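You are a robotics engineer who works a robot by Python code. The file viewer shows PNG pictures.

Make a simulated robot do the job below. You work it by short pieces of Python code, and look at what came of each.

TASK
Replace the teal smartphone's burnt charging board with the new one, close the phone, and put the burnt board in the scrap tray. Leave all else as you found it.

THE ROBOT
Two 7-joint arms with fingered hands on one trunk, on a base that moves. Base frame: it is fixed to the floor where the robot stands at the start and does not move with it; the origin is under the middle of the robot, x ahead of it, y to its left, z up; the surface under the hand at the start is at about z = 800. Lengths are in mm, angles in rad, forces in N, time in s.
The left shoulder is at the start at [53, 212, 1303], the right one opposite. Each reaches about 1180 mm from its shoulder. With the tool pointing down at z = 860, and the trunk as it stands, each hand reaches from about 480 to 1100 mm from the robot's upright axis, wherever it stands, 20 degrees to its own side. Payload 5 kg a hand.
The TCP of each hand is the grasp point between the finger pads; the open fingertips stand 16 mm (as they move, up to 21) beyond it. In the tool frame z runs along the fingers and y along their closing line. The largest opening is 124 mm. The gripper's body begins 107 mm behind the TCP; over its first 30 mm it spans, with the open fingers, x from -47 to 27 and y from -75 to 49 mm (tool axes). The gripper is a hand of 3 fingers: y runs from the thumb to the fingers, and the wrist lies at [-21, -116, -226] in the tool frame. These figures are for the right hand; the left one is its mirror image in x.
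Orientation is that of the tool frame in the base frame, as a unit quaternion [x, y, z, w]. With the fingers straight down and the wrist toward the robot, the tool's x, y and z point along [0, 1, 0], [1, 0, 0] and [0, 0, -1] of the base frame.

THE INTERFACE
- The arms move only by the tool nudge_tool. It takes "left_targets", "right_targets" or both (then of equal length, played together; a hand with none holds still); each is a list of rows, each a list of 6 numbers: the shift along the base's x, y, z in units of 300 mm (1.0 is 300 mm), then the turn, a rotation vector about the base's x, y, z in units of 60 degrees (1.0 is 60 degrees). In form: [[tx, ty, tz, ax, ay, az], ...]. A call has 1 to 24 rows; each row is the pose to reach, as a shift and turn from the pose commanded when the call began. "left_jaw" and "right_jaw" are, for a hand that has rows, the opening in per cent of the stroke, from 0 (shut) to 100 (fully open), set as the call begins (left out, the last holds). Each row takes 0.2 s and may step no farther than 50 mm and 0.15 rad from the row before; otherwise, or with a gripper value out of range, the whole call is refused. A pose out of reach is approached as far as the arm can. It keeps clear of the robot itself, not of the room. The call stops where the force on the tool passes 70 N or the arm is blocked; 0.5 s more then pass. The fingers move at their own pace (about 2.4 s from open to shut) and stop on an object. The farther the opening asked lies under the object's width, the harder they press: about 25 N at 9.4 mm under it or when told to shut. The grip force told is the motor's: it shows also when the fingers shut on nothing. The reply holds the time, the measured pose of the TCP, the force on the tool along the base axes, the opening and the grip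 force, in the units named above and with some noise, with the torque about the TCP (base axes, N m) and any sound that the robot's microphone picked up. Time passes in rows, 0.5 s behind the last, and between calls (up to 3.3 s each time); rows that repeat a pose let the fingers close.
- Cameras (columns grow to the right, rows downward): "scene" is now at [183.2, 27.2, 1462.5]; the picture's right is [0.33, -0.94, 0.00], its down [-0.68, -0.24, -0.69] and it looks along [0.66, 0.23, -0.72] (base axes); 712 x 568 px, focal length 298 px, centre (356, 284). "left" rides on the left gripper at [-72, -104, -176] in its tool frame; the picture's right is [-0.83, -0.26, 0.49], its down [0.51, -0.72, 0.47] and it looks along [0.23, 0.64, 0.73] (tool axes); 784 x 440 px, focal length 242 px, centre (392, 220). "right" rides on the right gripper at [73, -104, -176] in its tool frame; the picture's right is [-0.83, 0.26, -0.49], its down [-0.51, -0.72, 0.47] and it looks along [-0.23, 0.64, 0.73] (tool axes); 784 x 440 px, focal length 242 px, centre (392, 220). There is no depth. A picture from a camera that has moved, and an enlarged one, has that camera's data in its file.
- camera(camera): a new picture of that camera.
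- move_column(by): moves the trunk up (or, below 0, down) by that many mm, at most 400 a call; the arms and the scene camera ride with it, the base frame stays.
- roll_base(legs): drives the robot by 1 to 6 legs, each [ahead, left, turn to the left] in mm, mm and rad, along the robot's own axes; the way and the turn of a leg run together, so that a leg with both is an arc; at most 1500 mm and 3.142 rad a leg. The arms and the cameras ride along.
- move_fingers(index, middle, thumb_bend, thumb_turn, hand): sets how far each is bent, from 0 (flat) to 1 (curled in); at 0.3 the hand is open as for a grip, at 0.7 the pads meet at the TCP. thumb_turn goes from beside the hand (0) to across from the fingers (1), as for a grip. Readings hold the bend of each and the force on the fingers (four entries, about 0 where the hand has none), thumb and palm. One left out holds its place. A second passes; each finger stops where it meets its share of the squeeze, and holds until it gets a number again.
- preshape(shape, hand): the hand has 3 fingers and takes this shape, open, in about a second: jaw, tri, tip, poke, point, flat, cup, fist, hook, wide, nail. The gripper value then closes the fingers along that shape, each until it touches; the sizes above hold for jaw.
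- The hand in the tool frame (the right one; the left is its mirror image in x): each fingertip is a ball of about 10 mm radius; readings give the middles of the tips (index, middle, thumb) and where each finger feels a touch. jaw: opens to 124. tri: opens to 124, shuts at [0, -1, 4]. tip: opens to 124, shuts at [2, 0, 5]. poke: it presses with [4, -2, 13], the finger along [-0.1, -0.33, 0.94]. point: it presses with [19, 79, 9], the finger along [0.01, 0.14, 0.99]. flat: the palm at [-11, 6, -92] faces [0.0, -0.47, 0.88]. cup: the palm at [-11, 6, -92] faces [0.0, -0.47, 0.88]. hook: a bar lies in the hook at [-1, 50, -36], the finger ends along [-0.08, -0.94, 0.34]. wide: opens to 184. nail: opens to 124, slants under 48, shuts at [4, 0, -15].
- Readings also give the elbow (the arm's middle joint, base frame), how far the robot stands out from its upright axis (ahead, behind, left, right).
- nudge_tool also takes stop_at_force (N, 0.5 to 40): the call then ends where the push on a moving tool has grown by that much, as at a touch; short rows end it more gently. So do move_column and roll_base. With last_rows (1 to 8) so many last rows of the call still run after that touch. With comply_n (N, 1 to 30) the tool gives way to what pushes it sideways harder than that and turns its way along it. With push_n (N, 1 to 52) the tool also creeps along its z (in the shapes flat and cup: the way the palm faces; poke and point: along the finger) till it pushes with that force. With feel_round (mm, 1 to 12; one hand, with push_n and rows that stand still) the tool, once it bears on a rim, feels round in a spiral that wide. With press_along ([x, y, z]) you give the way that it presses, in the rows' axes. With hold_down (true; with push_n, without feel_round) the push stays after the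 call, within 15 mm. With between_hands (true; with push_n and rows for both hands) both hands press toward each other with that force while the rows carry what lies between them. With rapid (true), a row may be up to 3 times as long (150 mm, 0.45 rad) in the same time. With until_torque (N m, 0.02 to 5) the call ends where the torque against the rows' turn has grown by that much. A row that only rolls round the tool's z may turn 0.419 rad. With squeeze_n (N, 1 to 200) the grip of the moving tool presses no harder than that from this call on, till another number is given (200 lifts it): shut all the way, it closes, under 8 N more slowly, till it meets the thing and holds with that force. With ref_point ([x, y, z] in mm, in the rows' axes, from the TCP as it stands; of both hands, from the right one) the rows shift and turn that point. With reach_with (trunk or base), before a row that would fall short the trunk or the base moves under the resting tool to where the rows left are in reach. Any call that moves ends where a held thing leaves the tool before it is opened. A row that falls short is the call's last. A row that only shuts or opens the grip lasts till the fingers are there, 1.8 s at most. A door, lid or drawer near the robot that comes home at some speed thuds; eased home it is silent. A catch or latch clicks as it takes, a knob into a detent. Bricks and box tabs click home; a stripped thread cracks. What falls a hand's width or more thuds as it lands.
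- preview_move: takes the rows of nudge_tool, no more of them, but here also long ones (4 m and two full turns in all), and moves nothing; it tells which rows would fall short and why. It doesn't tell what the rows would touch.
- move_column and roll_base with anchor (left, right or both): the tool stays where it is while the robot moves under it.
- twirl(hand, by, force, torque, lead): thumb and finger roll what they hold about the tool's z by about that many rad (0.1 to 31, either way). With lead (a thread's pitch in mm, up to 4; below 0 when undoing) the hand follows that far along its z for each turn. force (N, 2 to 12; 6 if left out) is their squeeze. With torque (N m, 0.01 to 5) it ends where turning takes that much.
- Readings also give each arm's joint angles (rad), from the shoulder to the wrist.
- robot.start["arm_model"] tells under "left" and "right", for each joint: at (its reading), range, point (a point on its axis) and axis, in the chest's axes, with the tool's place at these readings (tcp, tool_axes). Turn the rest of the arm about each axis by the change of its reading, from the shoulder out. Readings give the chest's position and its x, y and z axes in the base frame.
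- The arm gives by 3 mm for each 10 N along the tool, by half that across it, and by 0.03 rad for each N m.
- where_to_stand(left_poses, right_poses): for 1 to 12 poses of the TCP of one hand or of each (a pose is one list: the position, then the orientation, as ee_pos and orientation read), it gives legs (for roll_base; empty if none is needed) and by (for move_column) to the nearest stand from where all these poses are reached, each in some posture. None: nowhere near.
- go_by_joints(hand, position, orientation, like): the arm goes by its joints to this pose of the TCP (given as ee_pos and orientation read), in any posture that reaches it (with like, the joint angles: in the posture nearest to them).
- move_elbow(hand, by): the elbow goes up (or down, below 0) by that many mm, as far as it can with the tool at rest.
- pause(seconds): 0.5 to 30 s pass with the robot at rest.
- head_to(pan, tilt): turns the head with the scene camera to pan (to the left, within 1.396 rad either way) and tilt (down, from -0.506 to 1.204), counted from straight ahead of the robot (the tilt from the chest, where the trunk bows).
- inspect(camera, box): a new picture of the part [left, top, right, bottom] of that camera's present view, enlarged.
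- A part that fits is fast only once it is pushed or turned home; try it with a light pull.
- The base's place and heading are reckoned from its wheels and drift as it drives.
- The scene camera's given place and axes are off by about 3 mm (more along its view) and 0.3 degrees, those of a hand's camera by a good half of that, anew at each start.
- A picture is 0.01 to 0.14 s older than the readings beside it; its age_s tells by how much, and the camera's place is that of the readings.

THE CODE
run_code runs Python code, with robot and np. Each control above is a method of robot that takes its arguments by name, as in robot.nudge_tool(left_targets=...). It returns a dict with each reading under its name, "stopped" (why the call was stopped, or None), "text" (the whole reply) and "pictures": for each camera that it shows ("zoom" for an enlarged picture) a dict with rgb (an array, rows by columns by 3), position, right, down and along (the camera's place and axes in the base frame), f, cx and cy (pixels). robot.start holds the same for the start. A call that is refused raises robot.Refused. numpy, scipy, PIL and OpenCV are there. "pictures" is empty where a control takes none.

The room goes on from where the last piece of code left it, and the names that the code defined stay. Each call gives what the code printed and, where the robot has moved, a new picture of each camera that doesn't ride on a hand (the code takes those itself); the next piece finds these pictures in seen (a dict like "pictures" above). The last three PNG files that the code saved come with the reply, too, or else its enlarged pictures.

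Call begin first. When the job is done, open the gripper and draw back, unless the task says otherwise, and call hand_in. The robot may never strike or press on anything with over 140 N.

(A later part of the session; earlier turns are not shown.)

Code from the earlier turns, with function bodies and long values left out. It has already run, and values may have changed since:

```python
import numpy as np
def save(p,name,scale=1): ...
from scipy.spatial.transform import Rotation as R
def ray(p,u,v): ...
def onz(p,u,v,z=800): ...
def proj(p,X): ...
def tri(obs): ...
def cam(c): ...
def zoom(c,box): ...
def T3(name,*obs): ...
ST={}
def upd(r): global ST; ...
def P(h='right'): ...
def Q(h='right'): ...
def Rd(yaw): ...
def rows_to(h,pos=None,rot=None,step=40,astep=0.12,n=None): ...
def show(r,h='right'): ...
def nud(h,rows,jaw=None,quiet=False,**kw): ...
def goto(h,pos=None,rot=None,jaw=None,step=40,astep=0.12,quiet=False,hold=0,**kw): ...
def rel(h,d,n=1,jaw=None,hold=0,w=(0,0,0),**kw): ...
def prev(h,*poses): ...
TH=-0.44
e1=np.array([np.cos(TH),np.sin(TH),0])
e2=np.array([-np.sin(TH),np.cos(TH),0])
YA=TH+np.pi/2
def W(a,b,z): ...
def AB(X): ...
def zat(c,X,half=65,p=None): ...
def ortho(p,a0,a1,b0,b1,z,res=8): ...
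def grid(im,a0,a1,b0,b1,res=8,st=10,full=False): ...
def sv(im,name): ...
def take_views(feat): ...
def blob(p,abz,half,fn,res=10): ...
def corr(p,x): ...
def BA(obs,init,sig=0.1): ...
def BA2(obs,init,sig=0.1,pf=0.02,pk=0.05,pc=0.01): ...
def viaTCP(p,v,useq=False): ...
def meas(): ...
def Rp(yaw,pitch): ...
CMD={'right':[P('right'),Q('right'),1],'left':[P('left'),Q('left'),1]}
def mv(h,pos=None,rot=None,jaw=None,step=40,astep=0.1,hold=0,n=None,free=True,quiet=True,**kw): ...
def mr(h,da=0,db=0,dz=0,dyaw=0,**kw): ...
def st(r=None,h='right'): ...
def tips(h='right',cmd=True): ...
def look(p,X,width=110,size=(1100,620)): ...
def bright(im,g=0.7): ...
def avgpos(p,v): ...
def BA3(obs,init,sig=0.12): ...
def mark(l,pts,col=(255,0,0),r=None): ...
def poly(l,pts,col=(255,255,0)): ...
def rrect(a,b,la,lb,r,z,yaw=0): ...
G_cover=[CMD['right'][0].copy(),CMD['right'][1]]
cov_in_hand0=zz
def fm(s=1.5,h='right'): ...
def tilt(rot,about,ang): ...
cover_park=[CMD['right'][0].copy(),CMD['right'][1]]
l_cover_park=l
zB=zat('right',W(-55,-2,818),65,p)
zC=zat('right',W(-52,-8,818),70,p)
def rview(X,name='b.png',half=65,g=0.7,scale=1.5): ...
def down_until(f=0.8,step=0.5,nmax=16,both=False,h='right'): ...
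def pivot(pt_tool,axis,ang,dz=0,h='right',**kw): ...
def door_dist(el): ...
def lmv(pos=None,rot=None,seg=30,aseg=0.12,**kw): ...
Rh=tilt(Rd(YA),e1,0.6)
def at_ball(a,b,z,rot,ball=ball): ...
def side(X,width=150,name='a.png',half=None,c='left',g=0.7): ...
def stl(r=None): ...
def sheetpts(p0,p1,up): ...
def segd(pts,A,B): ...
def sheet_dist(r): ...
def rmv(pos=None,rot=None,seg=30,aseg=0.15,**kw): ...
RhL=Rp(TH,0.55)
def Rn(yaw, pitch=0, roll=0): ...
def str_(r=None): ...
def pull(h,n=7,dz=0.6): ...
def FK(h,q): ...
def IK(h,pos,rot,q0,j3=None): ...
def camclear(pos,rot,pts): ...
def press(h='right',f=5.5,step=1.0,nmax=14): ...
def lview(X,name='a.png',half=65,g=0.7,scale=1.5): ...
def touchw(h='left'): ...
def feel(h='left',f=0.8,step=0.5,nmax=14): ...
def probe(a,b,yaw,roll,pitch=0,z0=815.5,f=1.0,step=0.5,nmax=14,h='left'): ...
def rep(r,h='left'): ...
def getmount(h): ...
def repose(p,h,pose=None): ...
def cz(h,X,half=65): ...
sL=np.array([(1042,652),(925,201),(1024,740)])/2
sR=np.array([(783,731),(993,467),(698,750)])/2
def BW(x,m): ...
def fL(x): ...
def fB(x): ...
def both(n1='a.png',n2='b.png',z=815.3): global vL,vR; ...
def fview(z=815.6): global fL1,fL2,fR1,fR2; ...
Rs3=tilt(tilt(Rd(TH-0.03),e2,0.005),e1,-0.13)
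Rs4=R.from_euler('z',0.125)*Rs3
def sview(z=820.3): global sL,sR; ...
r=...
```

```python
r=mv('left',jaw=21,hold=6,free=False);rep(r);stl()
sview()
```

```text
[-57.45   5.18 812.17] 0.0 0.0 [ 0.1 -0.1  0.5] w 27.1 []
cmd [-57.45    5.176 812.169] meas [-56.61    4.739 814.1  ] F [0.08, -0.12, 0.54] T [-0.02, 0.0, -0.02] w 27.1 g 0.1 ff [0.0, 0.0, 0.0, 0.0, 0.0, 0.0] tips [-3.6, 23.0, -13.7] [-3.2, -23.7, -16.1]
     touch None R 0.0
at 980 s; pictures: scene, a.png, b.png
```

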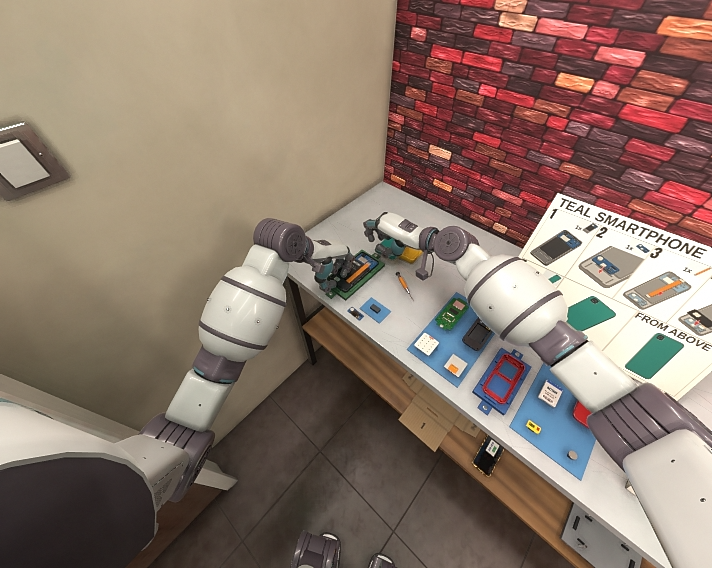

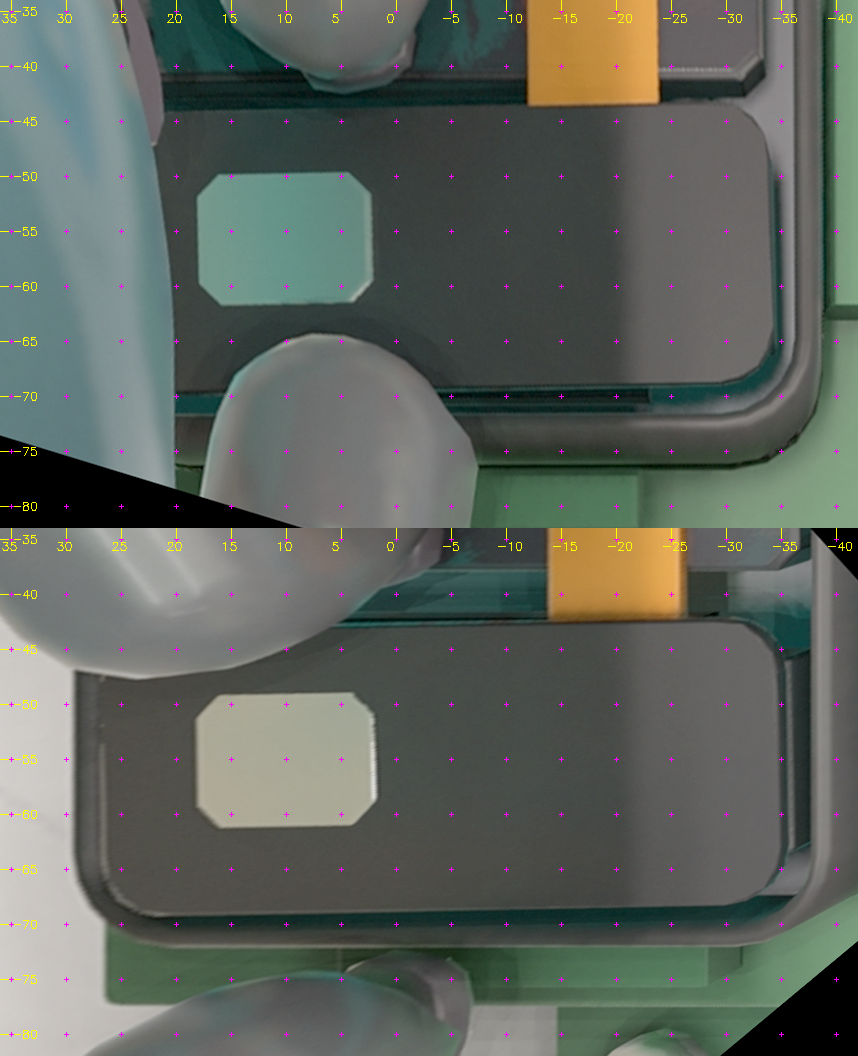

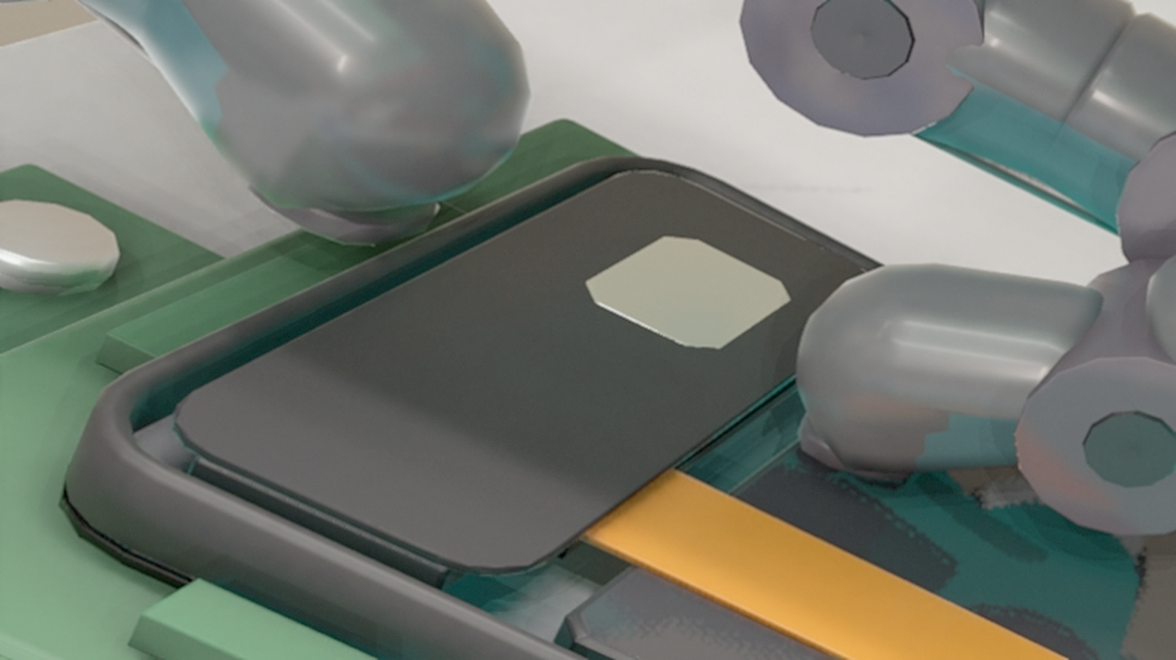

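```python
r=mr('left',dz=4,step=1,hold=1,free=False);rep(r)
r=mr('left',dz=40,step=10,hold=1);rep(r)
r=lmv(W(-75,0,870),RhL)
r=upd(robot.preshape(shape='poke',hand='left'));r=upd(robot.pause(seconds=1.5));ballL2=np.array(ST['left_fingertips'][0]);print(ballL2)
sR0=cz('right',W(-56,-5,822))
r=mv('left',at_ball(-57,-8,832,RhL,ballL2),RhL,step=8,hold=1)
for i in range(12):
    r=mr('left',dz=-0.7,hold=2,free=False);rep(r)
    if r['left_finger forces'][0]>2.5 or r['stopped']: break
for i in range(3):
    r=mr('left',da=-0.6,hold=2,free=False);rep(r)
sR1=cz('right',W(-56,-5,822))
sv(np.vstack([grid(bright(ortho(v,-82,-34,-42,36,820.3,11),.6),-82,-34,-42,36,11,5) for v in (sR0,sR1)]),'a.png')
```

```text
[-57.45   5.18 816.17] 0.1 0.0 [1.1 0.2 0. ] w 27.1 []
[-57.47   5.22 856.19] 0.0 0.0 [ 0.1 -0.7  0.2] w 27.1 []
elbow [-682.075 -127.463  852.1  ] 182
[-4.7  1.2  3.4]
[-59.78  -3.3  833.54] 0.0 0.0 [ 0.1 -0.2 -0.1] w 0.2 []
[-59.78  -3.3  832.84] 0.1 0.1 [-0.   0.2 -0.4] w 0.2 []
[-59.78  -3.3  832.14] 0.4 0.1 [-0.  -0.1 -0. ] w 0.2 [[-57.8, -7.8, 820.1], None, None]
[-59.78  -3.3  831.44] 0.6 0.1 [0.2 0.3 0.9] w 0.2 [[-54.6, -6.6, 820.5], None, None]
[-59.78  -3.3  830.74] 1.7 0.0 [ 0.9 -0.5  1.5] w 0.2 [[-55.6, -7.1, 820.1], None, None]
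[-59.78  -3.3  830.04] 2.8 0.1 [0.1 0.3 2.5] w 0.2 [[-55.6, -7.3, 818.5], None, None]
[-60.38  -3.3  830.04] 4.4 0.0 [0.3 0.3 3.7] w 0.2 [[-56.9, -7.9, 820.8], None, None]
[-60.98  -3.3  830.04] 3.3 0.0 [ 2.  -0.3  3.4] w 0.2 [[-57.7, -7.1, 819.0], None, None]
[-61.58  -3.3  830.04] 3.2 0.1 [ 1.6 -0.5  3.2] w 0.2 [[-59.0, -7.4, 818.8], None, None]
at 998 s; pictures: scene, a.png
```

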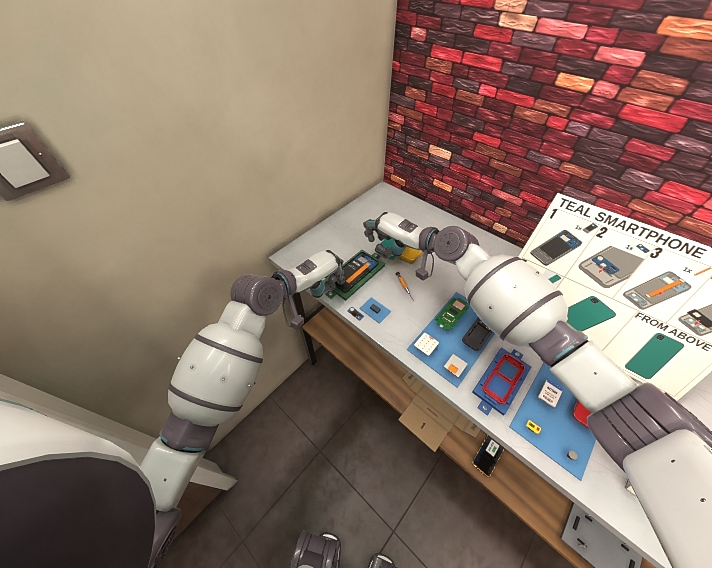

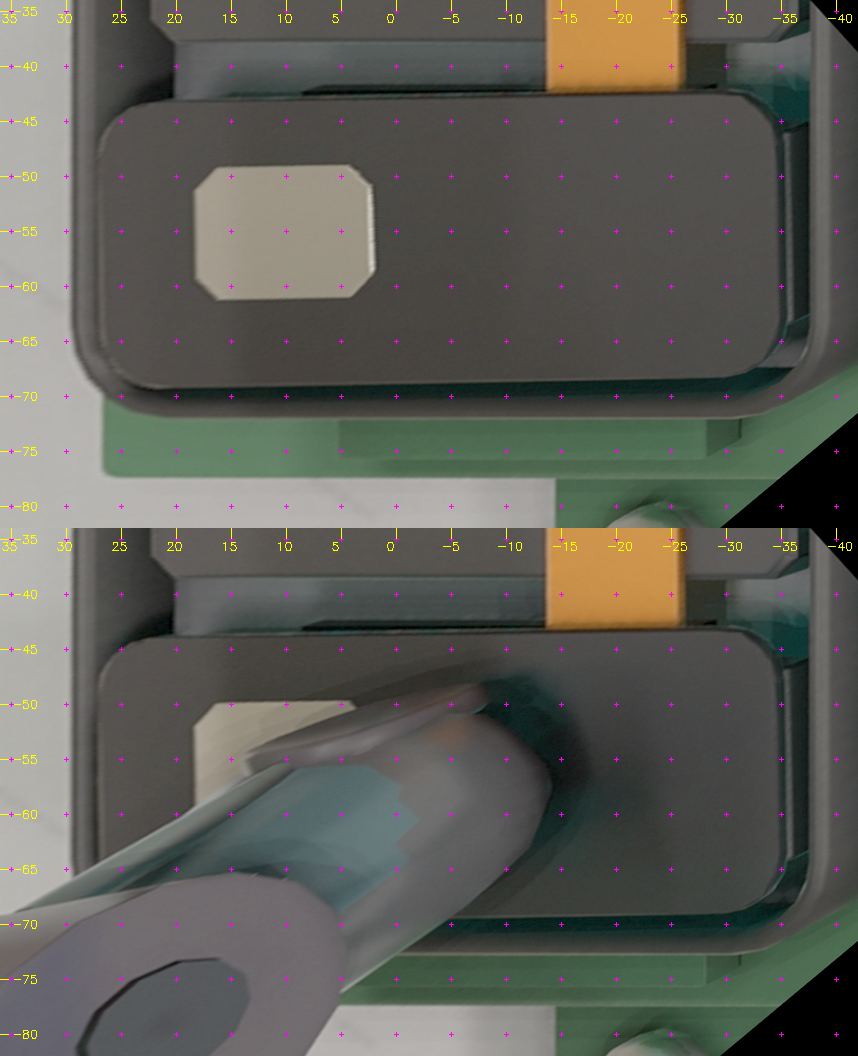

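```python
r=mr('left',da=0.9,hold=1,free=False);r=mr('left',dz=25,step=6,hold=1,free=False)
r=lmv(W(-110,40,880))
r=rmv(W(120,-10,890),Rd(YA));r=rmv(W(180,-18.5,890),cover_park[1])
r=upd(robot.preshape(shape='jaw',hand='right'))
r=mv('right',jaw=72,hold=8,free=False);str_()
print(cover_park[0],AB(cover_park[0]),ST['right_fingertips'])
cR=cz('right',W(180,-18,820),110);cL=cz('left',W(180,-18,820),65)
sv(grid(bright(ortho(cR,90,270,-100,40,821,5),.8),90,270,-100,40,5,10),'a.png');save(dict(rgb=bright(cL['rgb'],.7)),'b.png',1.3)
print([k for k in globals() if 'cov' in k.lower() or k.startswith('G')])
```

```text
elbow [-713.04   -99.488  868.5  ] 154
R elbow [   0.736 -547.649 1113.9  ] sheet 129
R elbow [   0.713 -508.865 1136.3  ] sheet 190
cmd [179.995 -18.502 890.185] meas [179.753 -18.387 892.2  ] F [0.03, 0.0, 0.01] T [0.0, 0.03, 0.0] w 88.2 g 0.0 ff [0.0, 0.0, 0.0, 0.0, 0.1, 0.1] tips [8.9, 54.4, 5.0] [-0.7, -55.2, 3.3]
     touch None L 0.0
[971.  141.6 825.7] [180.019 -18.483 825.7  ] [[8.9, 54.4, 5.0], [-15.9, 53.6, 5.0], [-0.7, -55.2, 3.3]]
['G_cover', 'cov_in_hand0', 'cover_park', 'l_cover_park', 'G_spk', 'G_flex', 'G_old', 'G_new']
at 1014 s; pictures: scene, a.png, b.png
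```

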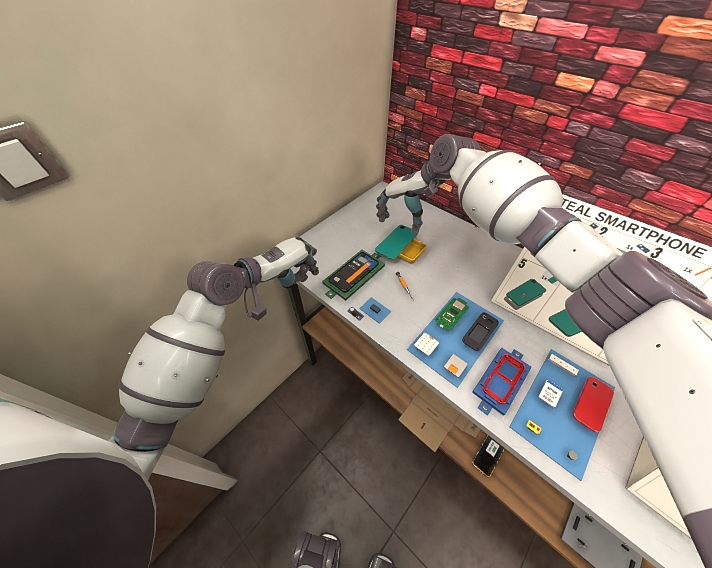

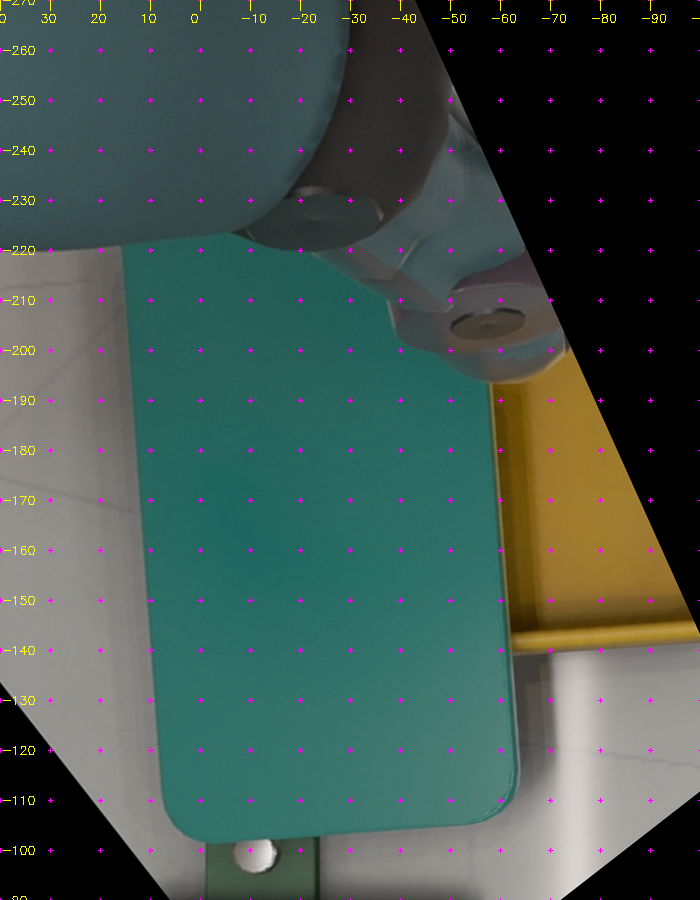

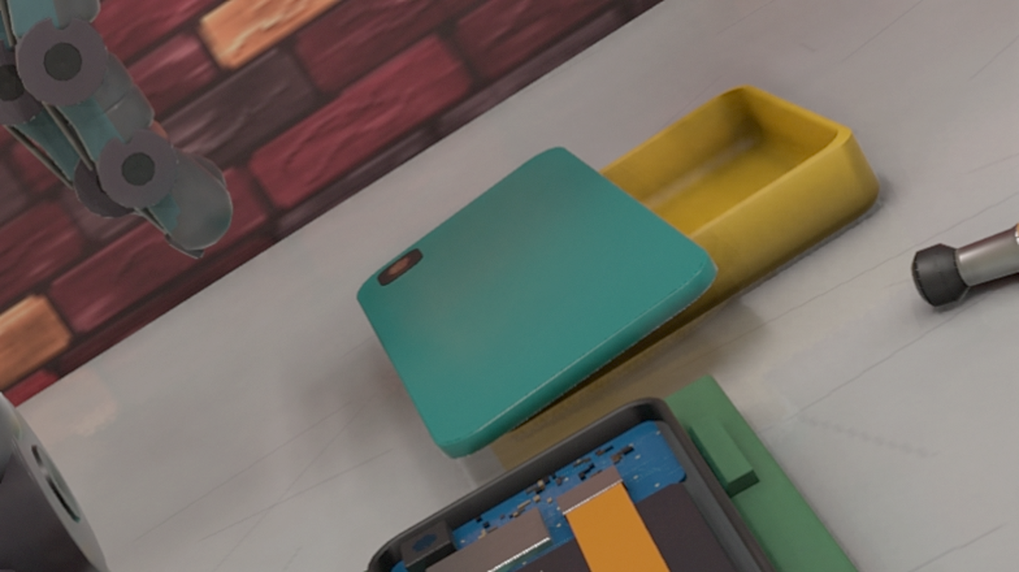

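```python
print(AB(G_cover[0]),(G_cover[1]*Rd(YA).inv()).as_rotvec(),type(cov_in_hand0),type(l_cover_park))
r=lmv(W(-10,50,865),Rp(TH,0.6))
r=mv('right',W(180,-21,845),cover_park[1],jaw=67,step=10,hold=2)
r=mv('right',W(180,-21,832),step=4,hold=1);str_()
side(W(180,-22,825),150,name='a.png',c='left')
try:
    sv(bright(l_cover_park['rgb'],.7),'b.png');sv(bright(cov_in_hand0['rgb'],.7),'c.png')
except Exception as e: print(e)
```

```text
[  1.   -3.  824.5] [0. 0. 0.] <class 'dict'> <class 'dict'>
elbow [-625.055  -95.977  856.8  ] 153
cmd [179.958 -21.039 831.962] meas [179.456 -21.512 831.5  ] F [0.5, 0.2, -0.7] T [-0.03, 0.02, -0.01] w 82.4 g 0.0 ff [0.1, 0.0, 0.1, 0.0, 0.1, 0.1] tips [8.0, 50.7, 4.8] [-0.6, -52.7, 3.2]
     touch None L 0.0
at 1020 s; pictures: scene, a.png, b.png, c.png
```

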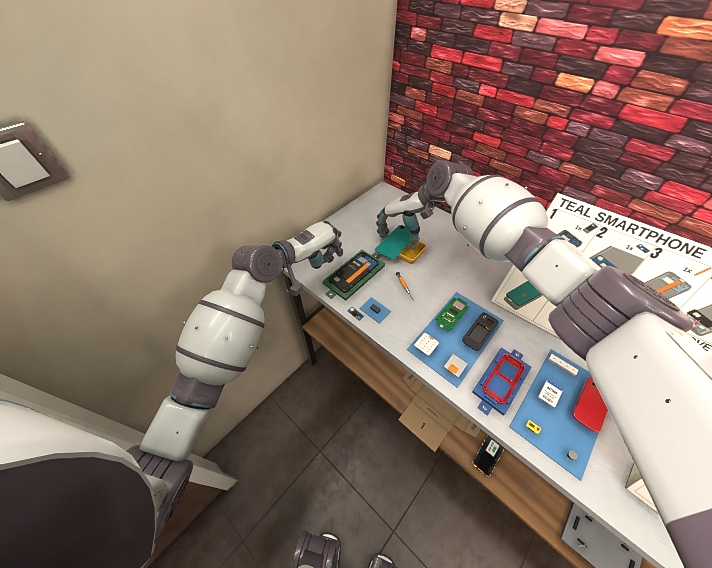

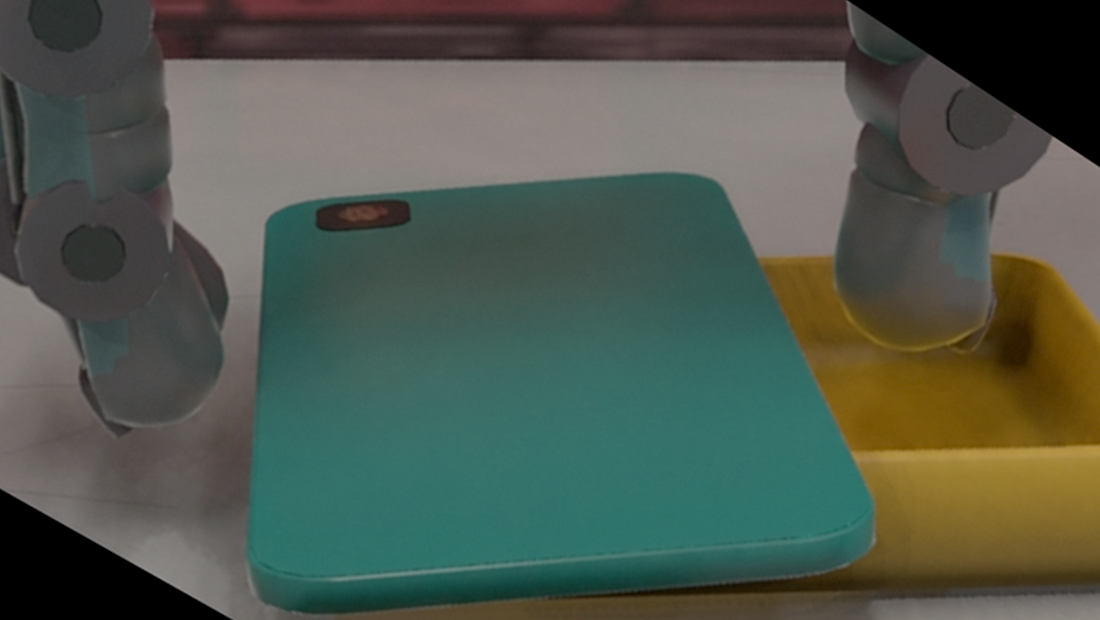

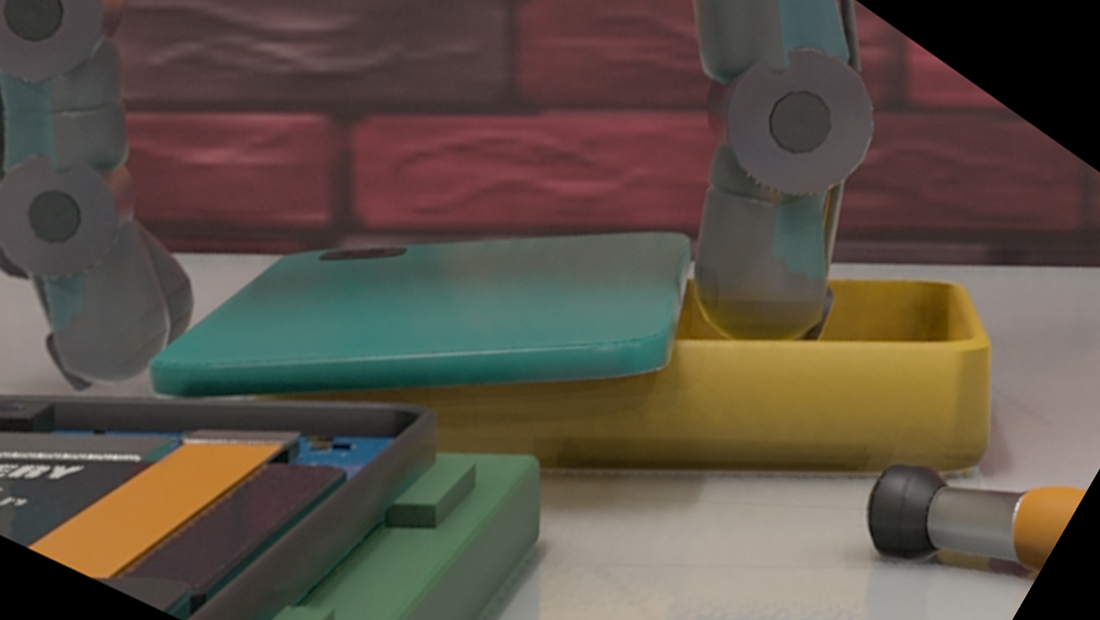

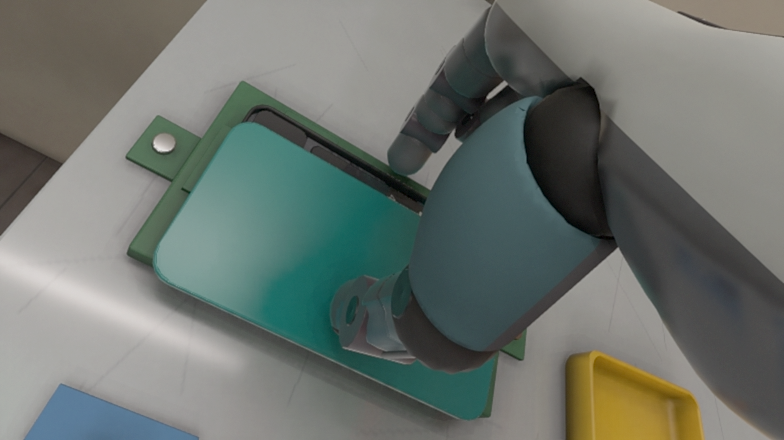

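```python
Rc=R.from_euler('z',0.075)*tilt(Rd(YA),e1,-0.028)
r=mv('right',W(180.5,-21.5,824.9),Rc,step=2,hold=2,free=False);str_()
r=mv('right',jaw=45,hold=10,free=False,squeeze_n=10);str_()
side(W(180,-22,825),150,name='a.png',c='left')
C_grip=[CMD['right'][0].copy(),CMD['right'][1]]
r=mr('right',dz=8,step=1.5,hold=2,free=False);str_();print(r['right_finger forces'],r['right_fingertips'])
side(W(180,-22,825),150,name='b.png',c='left')
```

```text
cmd [180.5 -21.5 824.9] meas [181.297 -21.197 823.8  ] F [0.47, 0.04, 0.39] T [0.05, 0.02, 0.02] w 82.4 g 0.1 ff [0.1, 0.0, 0.0, 0.0, 0.1, 0.1] tips [8.0, 50.7, 4.8] [-0.6, -52.7, 3.2]
     touch None L 0.0
cmd [180.5 -21.5 824.9] meas [181.297 -21.197 823.7  ] F [0.05, 0.15, 0.13] T [-0.01, 0.02, -0.01] w 67.9 g 10.3 ff [6.1, 3.7, 0.0, 0.1, 9.7, 0.1] tips [8.0, 43.0, 5.4] [-0.1, -44.7, 4.6]
     touch [[8.1, 36.0, 4.4], [-16.2, 36.3, 4.8], [0.2, -37.1, 4.2]] L 0.1
cmd [180.5 -21.5 832.9] meas [180.579 -21.315 833.4  ] F [-0.43, -0.11, 0.35] T [0.02, 0.01, -0.01] w 67.9 g 10.3 ff [6.0, 3.6, 0.0, 0.1, 9.5, 0.0] tips [8.0, 43.0, 5.4] [-0.1, -44.7, 4.6]
     touch [[8.5, 35.6, 4.7], [-15.9, 35.9, 5.0], [-0.3, -37.1, 4.0]] L 0.1
[6.0, 3.6, 0.0, 0.1, 9.5, 0.0] [[8.0, 43.0, 5.4], [-15.7, 43.6, 4.5], [-0.1, -44.7, 4.6]]
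at 1026 s; pictures: scene, a.png, b.png
```

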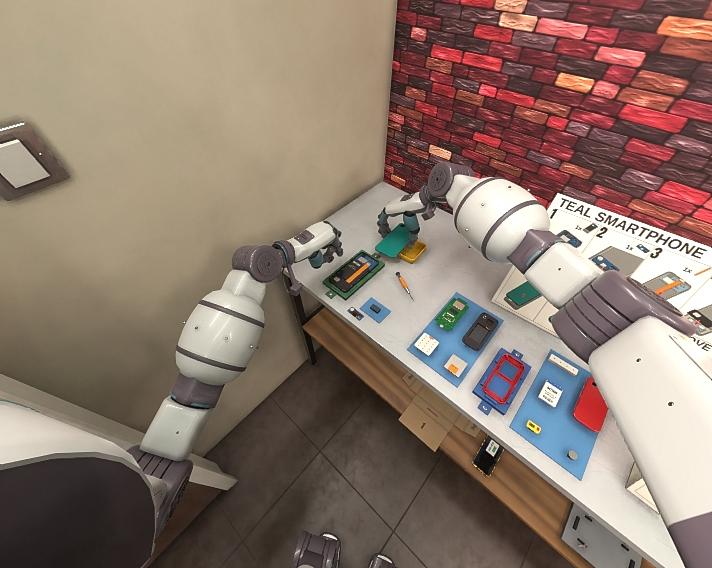

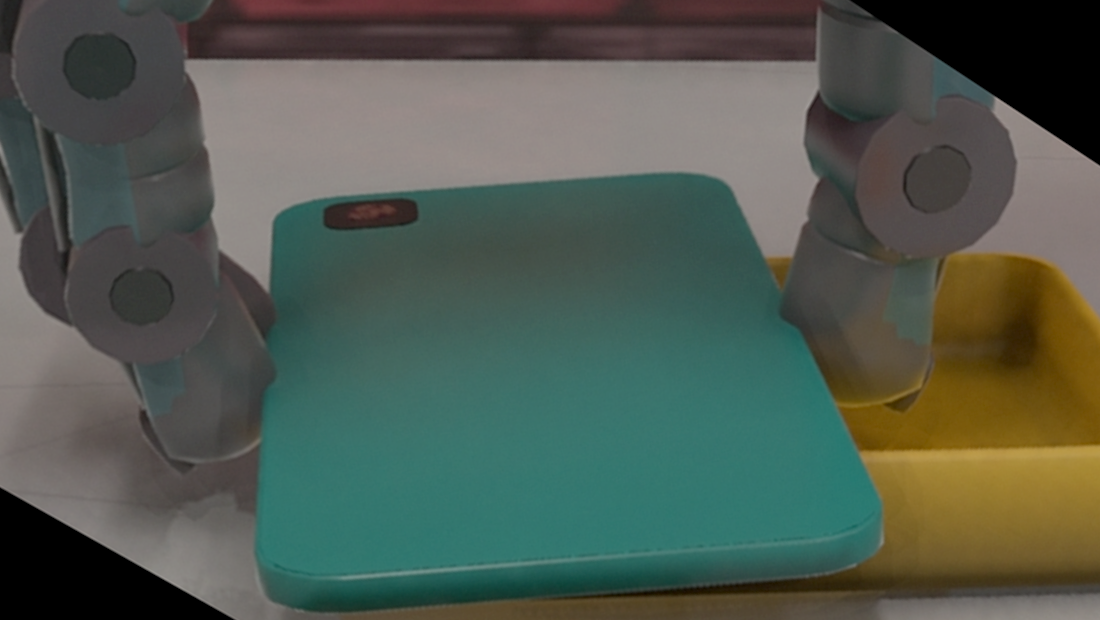

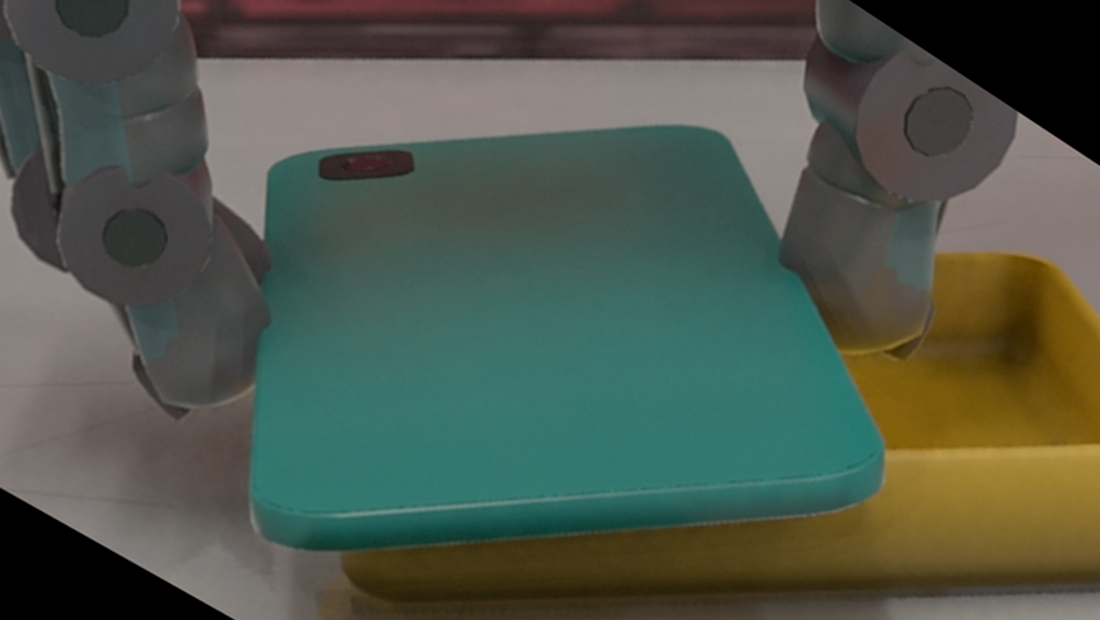

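```python
r=mr('right',dz=17,step=3,hold=1,free=False)
r=lmv(W(-150,60,865),Rp(TH,0.6));print(r['left_joint angles'])
Rc2=tilt(Rd(YA),e1,0.015)
r=mv('right',W(90,-10,850),Rc2,step=6,hold=1);str_()
r=mv('right',W(1,-2.5,848),step=6,hold=1);str_()
r=mv('right',W(1,-2.5,836),step=3,hold=1);str_()
side(W(-40,-3,825),110,name='a.png',c='left')
cR=cz('right',W(-30,-15,825),110);save(dict(rgb=bright(cR['rgb'],.7)),'b.png',1.5);print(AB(repose(cam('left'),'left')['position']),AB(cR['position']))
```

```text
elbow [-763.401 -100.981  882.   ] 156
[0.119, 0.456, 0.222, 2.082, 1.089, -0.738, -0.578]
cmd [ 89.872 -10.011 850.069] meas [ 88.333 -10.141 850.9  ] F [0.6, -0.8, 0.5] T [0.06, 0.01, 0.05] w 67.8 g 9.9 ff [6.3, 3.3, 0.1, 0.0, 9.6, 0.0] tips [9.2, 43.9, 4.3] [-0.4, -44.8, 3.5]
     touch [[7.2, 36.1, 4.8], [-14.4, 37.6, 5.0], [-0.1, -37.1, 3.7]] L 0.0
cmd [  1.015  -2.485 848.085] meas [  1.198  -2.31  849.1  ] F [0.3, -0.1, -0.6] T [0.0, 0.01, -0.03] w 67.6 g 9.7 ff [6.4, 3.1, 0.0, 0.0, 9.4, 0.0] tips [9.2, 43.9, 4.3] [0.5, -45.2, 3.2]
     touch [[8.5, 36.2, 4.6], [-15.5, 36.6, 5.4], [-0.8, -37.1, 4.2]] L 0.1
cmd [  0.98   -2.519 835.877] meas [  0.74   -2.746 834.4  ] F [-0.3, 0.4, -1.4] T [0.02, 0.03, 0.02] w 67.6 g 10.1 ff [6.5, 3.1, 0.1, 0.0, 9.4, 0.0] tips [9.2, 43.9, 4.3] [0.5, -45.2, 3.2]
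     touch [[9.0, 36.2, 4.5], [-15.0, 36.7, 5.1], [0.2, -36.9, 4.4]] L 0.0
[-334.993  -13.121  951.583] [ -71.486 -108.423 1009.681]
at 1041 s; pictures: scene, a.png, b.png
```

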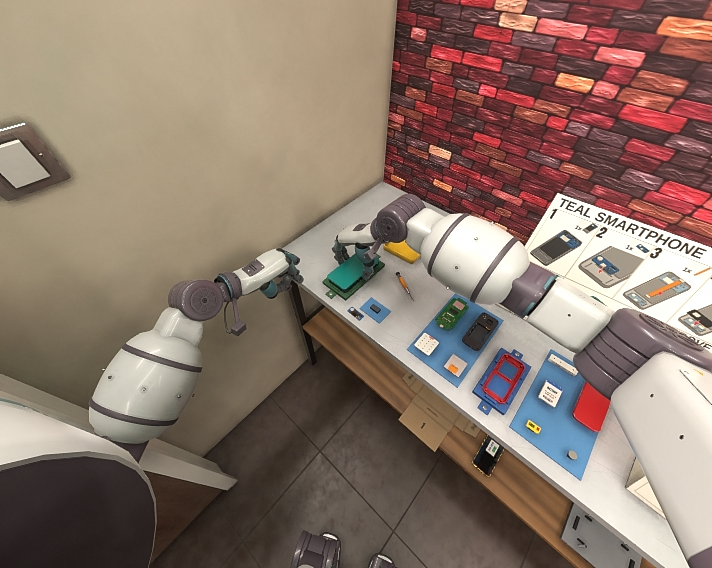

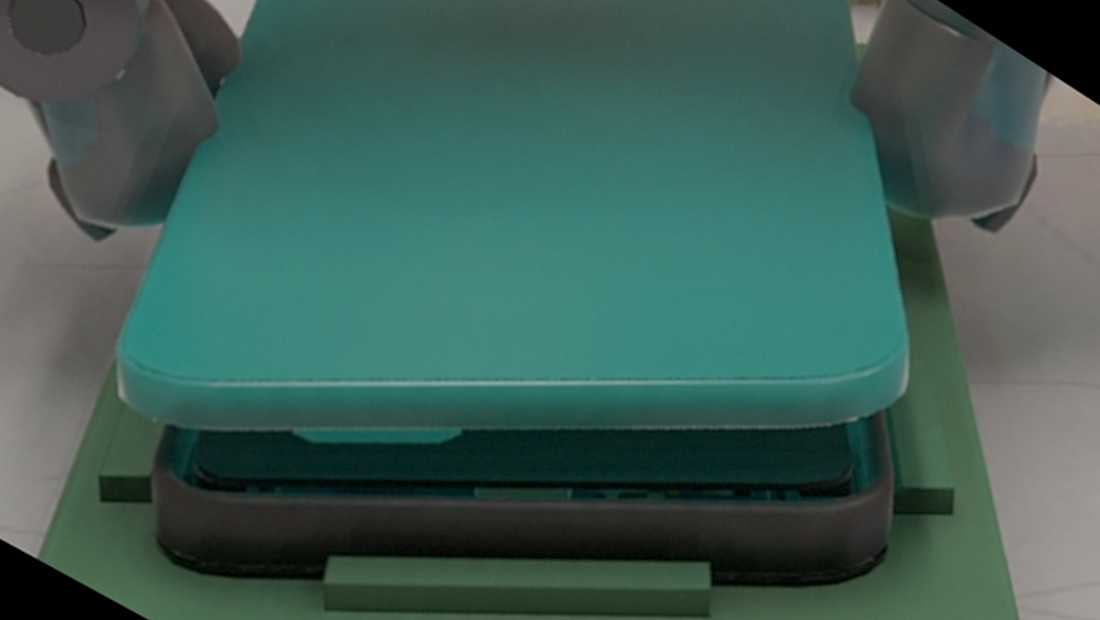

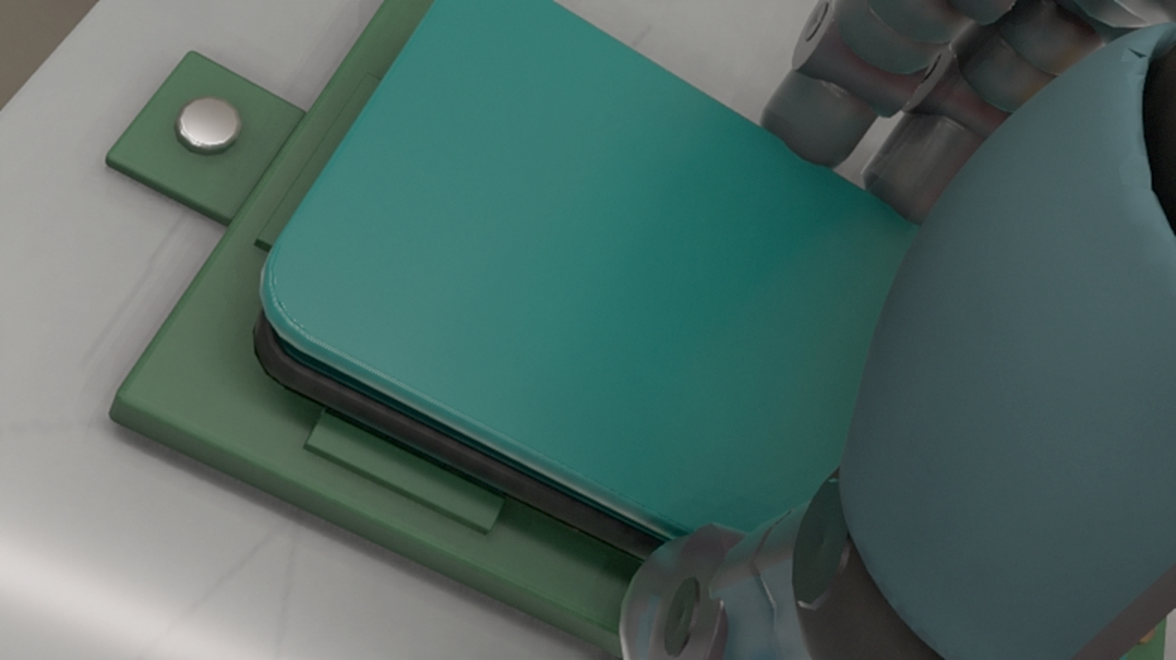

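```python
def cviews():
    global cR,cL,cL2
    cR=cz('right',W(-40,-3,825),100);cL=cz('left',W(-60,-3,825),65);cL2=cz('left',W(10,-3,830),65)
cviews()
res=5
sv(np.hstack([grid(bright(ortho(v,-95,95,-55,50,z,res),.8),-95,95,-55,50,res,10) for v,z in ((cR,833),(cL2,833),(cR,818))]),'a.png')
save(dict(rgb=bright(cL2['rgb'],.7)),'b.png',1.5)
```

```text
at 1041 s; pictures: a.png, b.png
```

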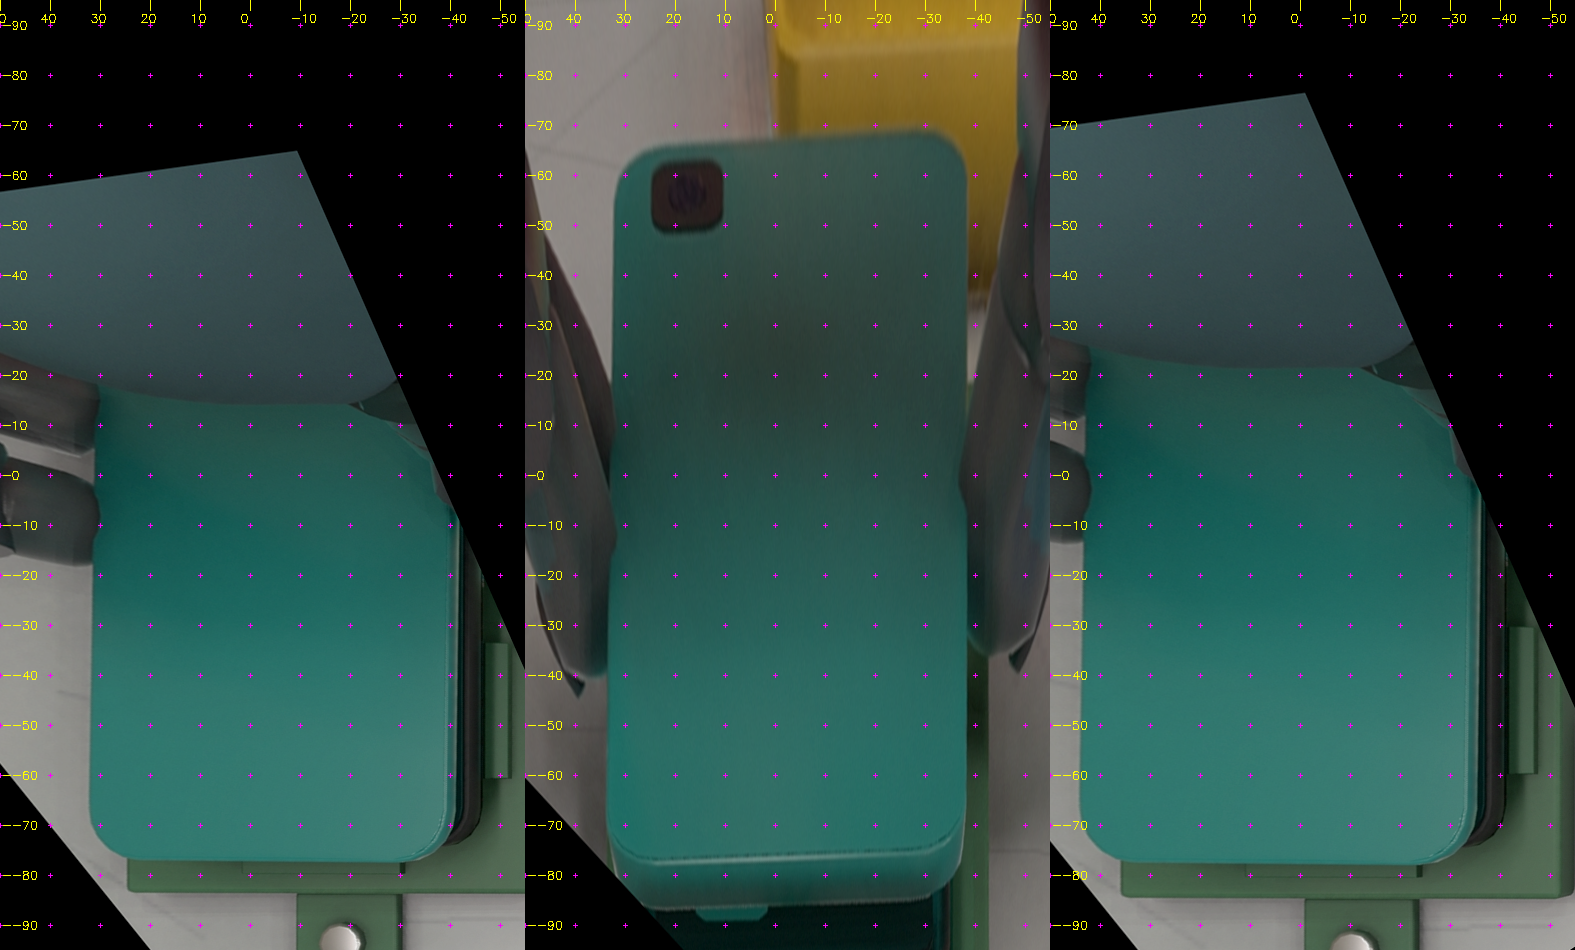

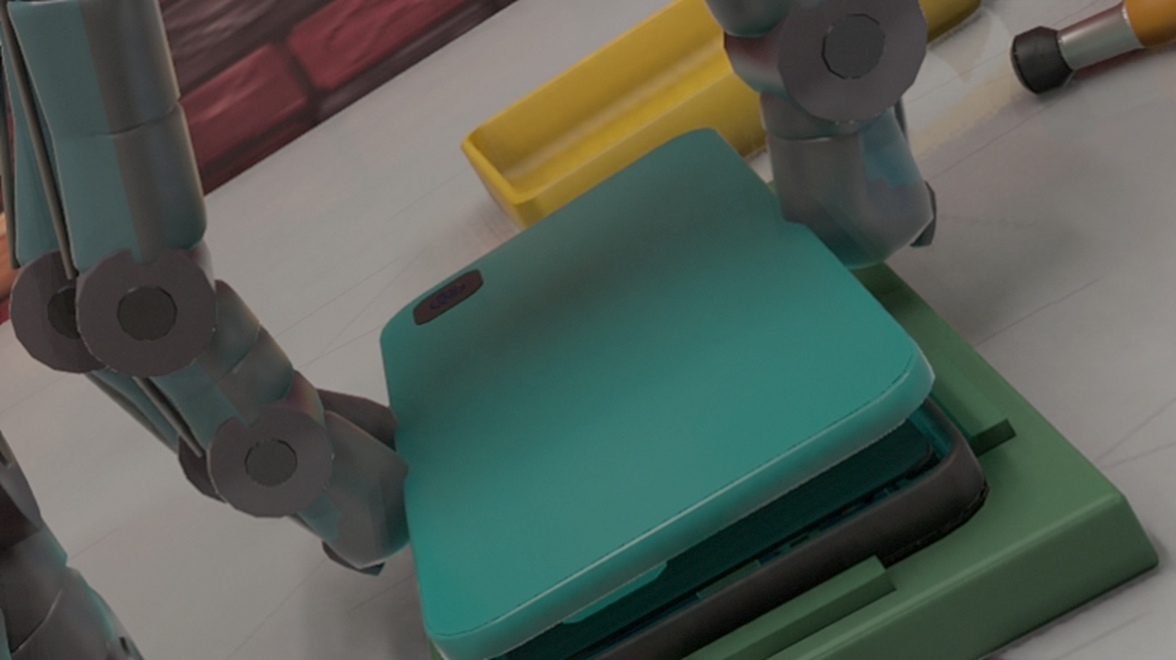

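```python
c=CMD['right'];Rr=R.from_rotvec(-0.019*e2+0.018*e1+np.array([0,0,0.005]));pv=c[0]+c[1].apply([0,-0.4,4.5])
r=mv('right',pv+Rr.apply(c[0]-pv)+7*e1+np.array([0,0,-3]),Rr*c[1],hold=2,free=False);str_()
cviews();cR1=cz('right',W(-72,-15,822),65)
res=5
sv(np.hstack([grid(bright(ortho(v,-95,95,-55,50,z,res),.8),-95,95,-55,50,res,10) for v,z in ((cR,829),(cL2,829))]),'a.png')
sv(grid(bright(ortho(cR1,-90,-50,-55,20,818,14),.6),-90,-50,-55,20,14,5),'b.png');print(AB(cR1['position']))
side(W(-70,-3,822),100,name='c.png',c='left')
```

```text
cmd [  7.893  -2.6   832.881] meas [  8.08   -2.607 833.3  ] F [0.16, -0.05, -0.08] T [-0.03, 0.02, 0.01] w 67.6 g 10.1 ff [6.4, 3.2, 0.0, 0.0, 9.3, 0.0] tips [9.2, 43.9, 4.3] [0.5, -45.2, 3.2]
     touch [[8.9, 35.6, 5.2], [-14.2, 35.9, 5.0], [-0.4, -37.2, 4.4]] L 0.0
[ -67.306 -111.972 1003.345]
at 1041 s; pictures: scene, a.png, b.png, c.png
```

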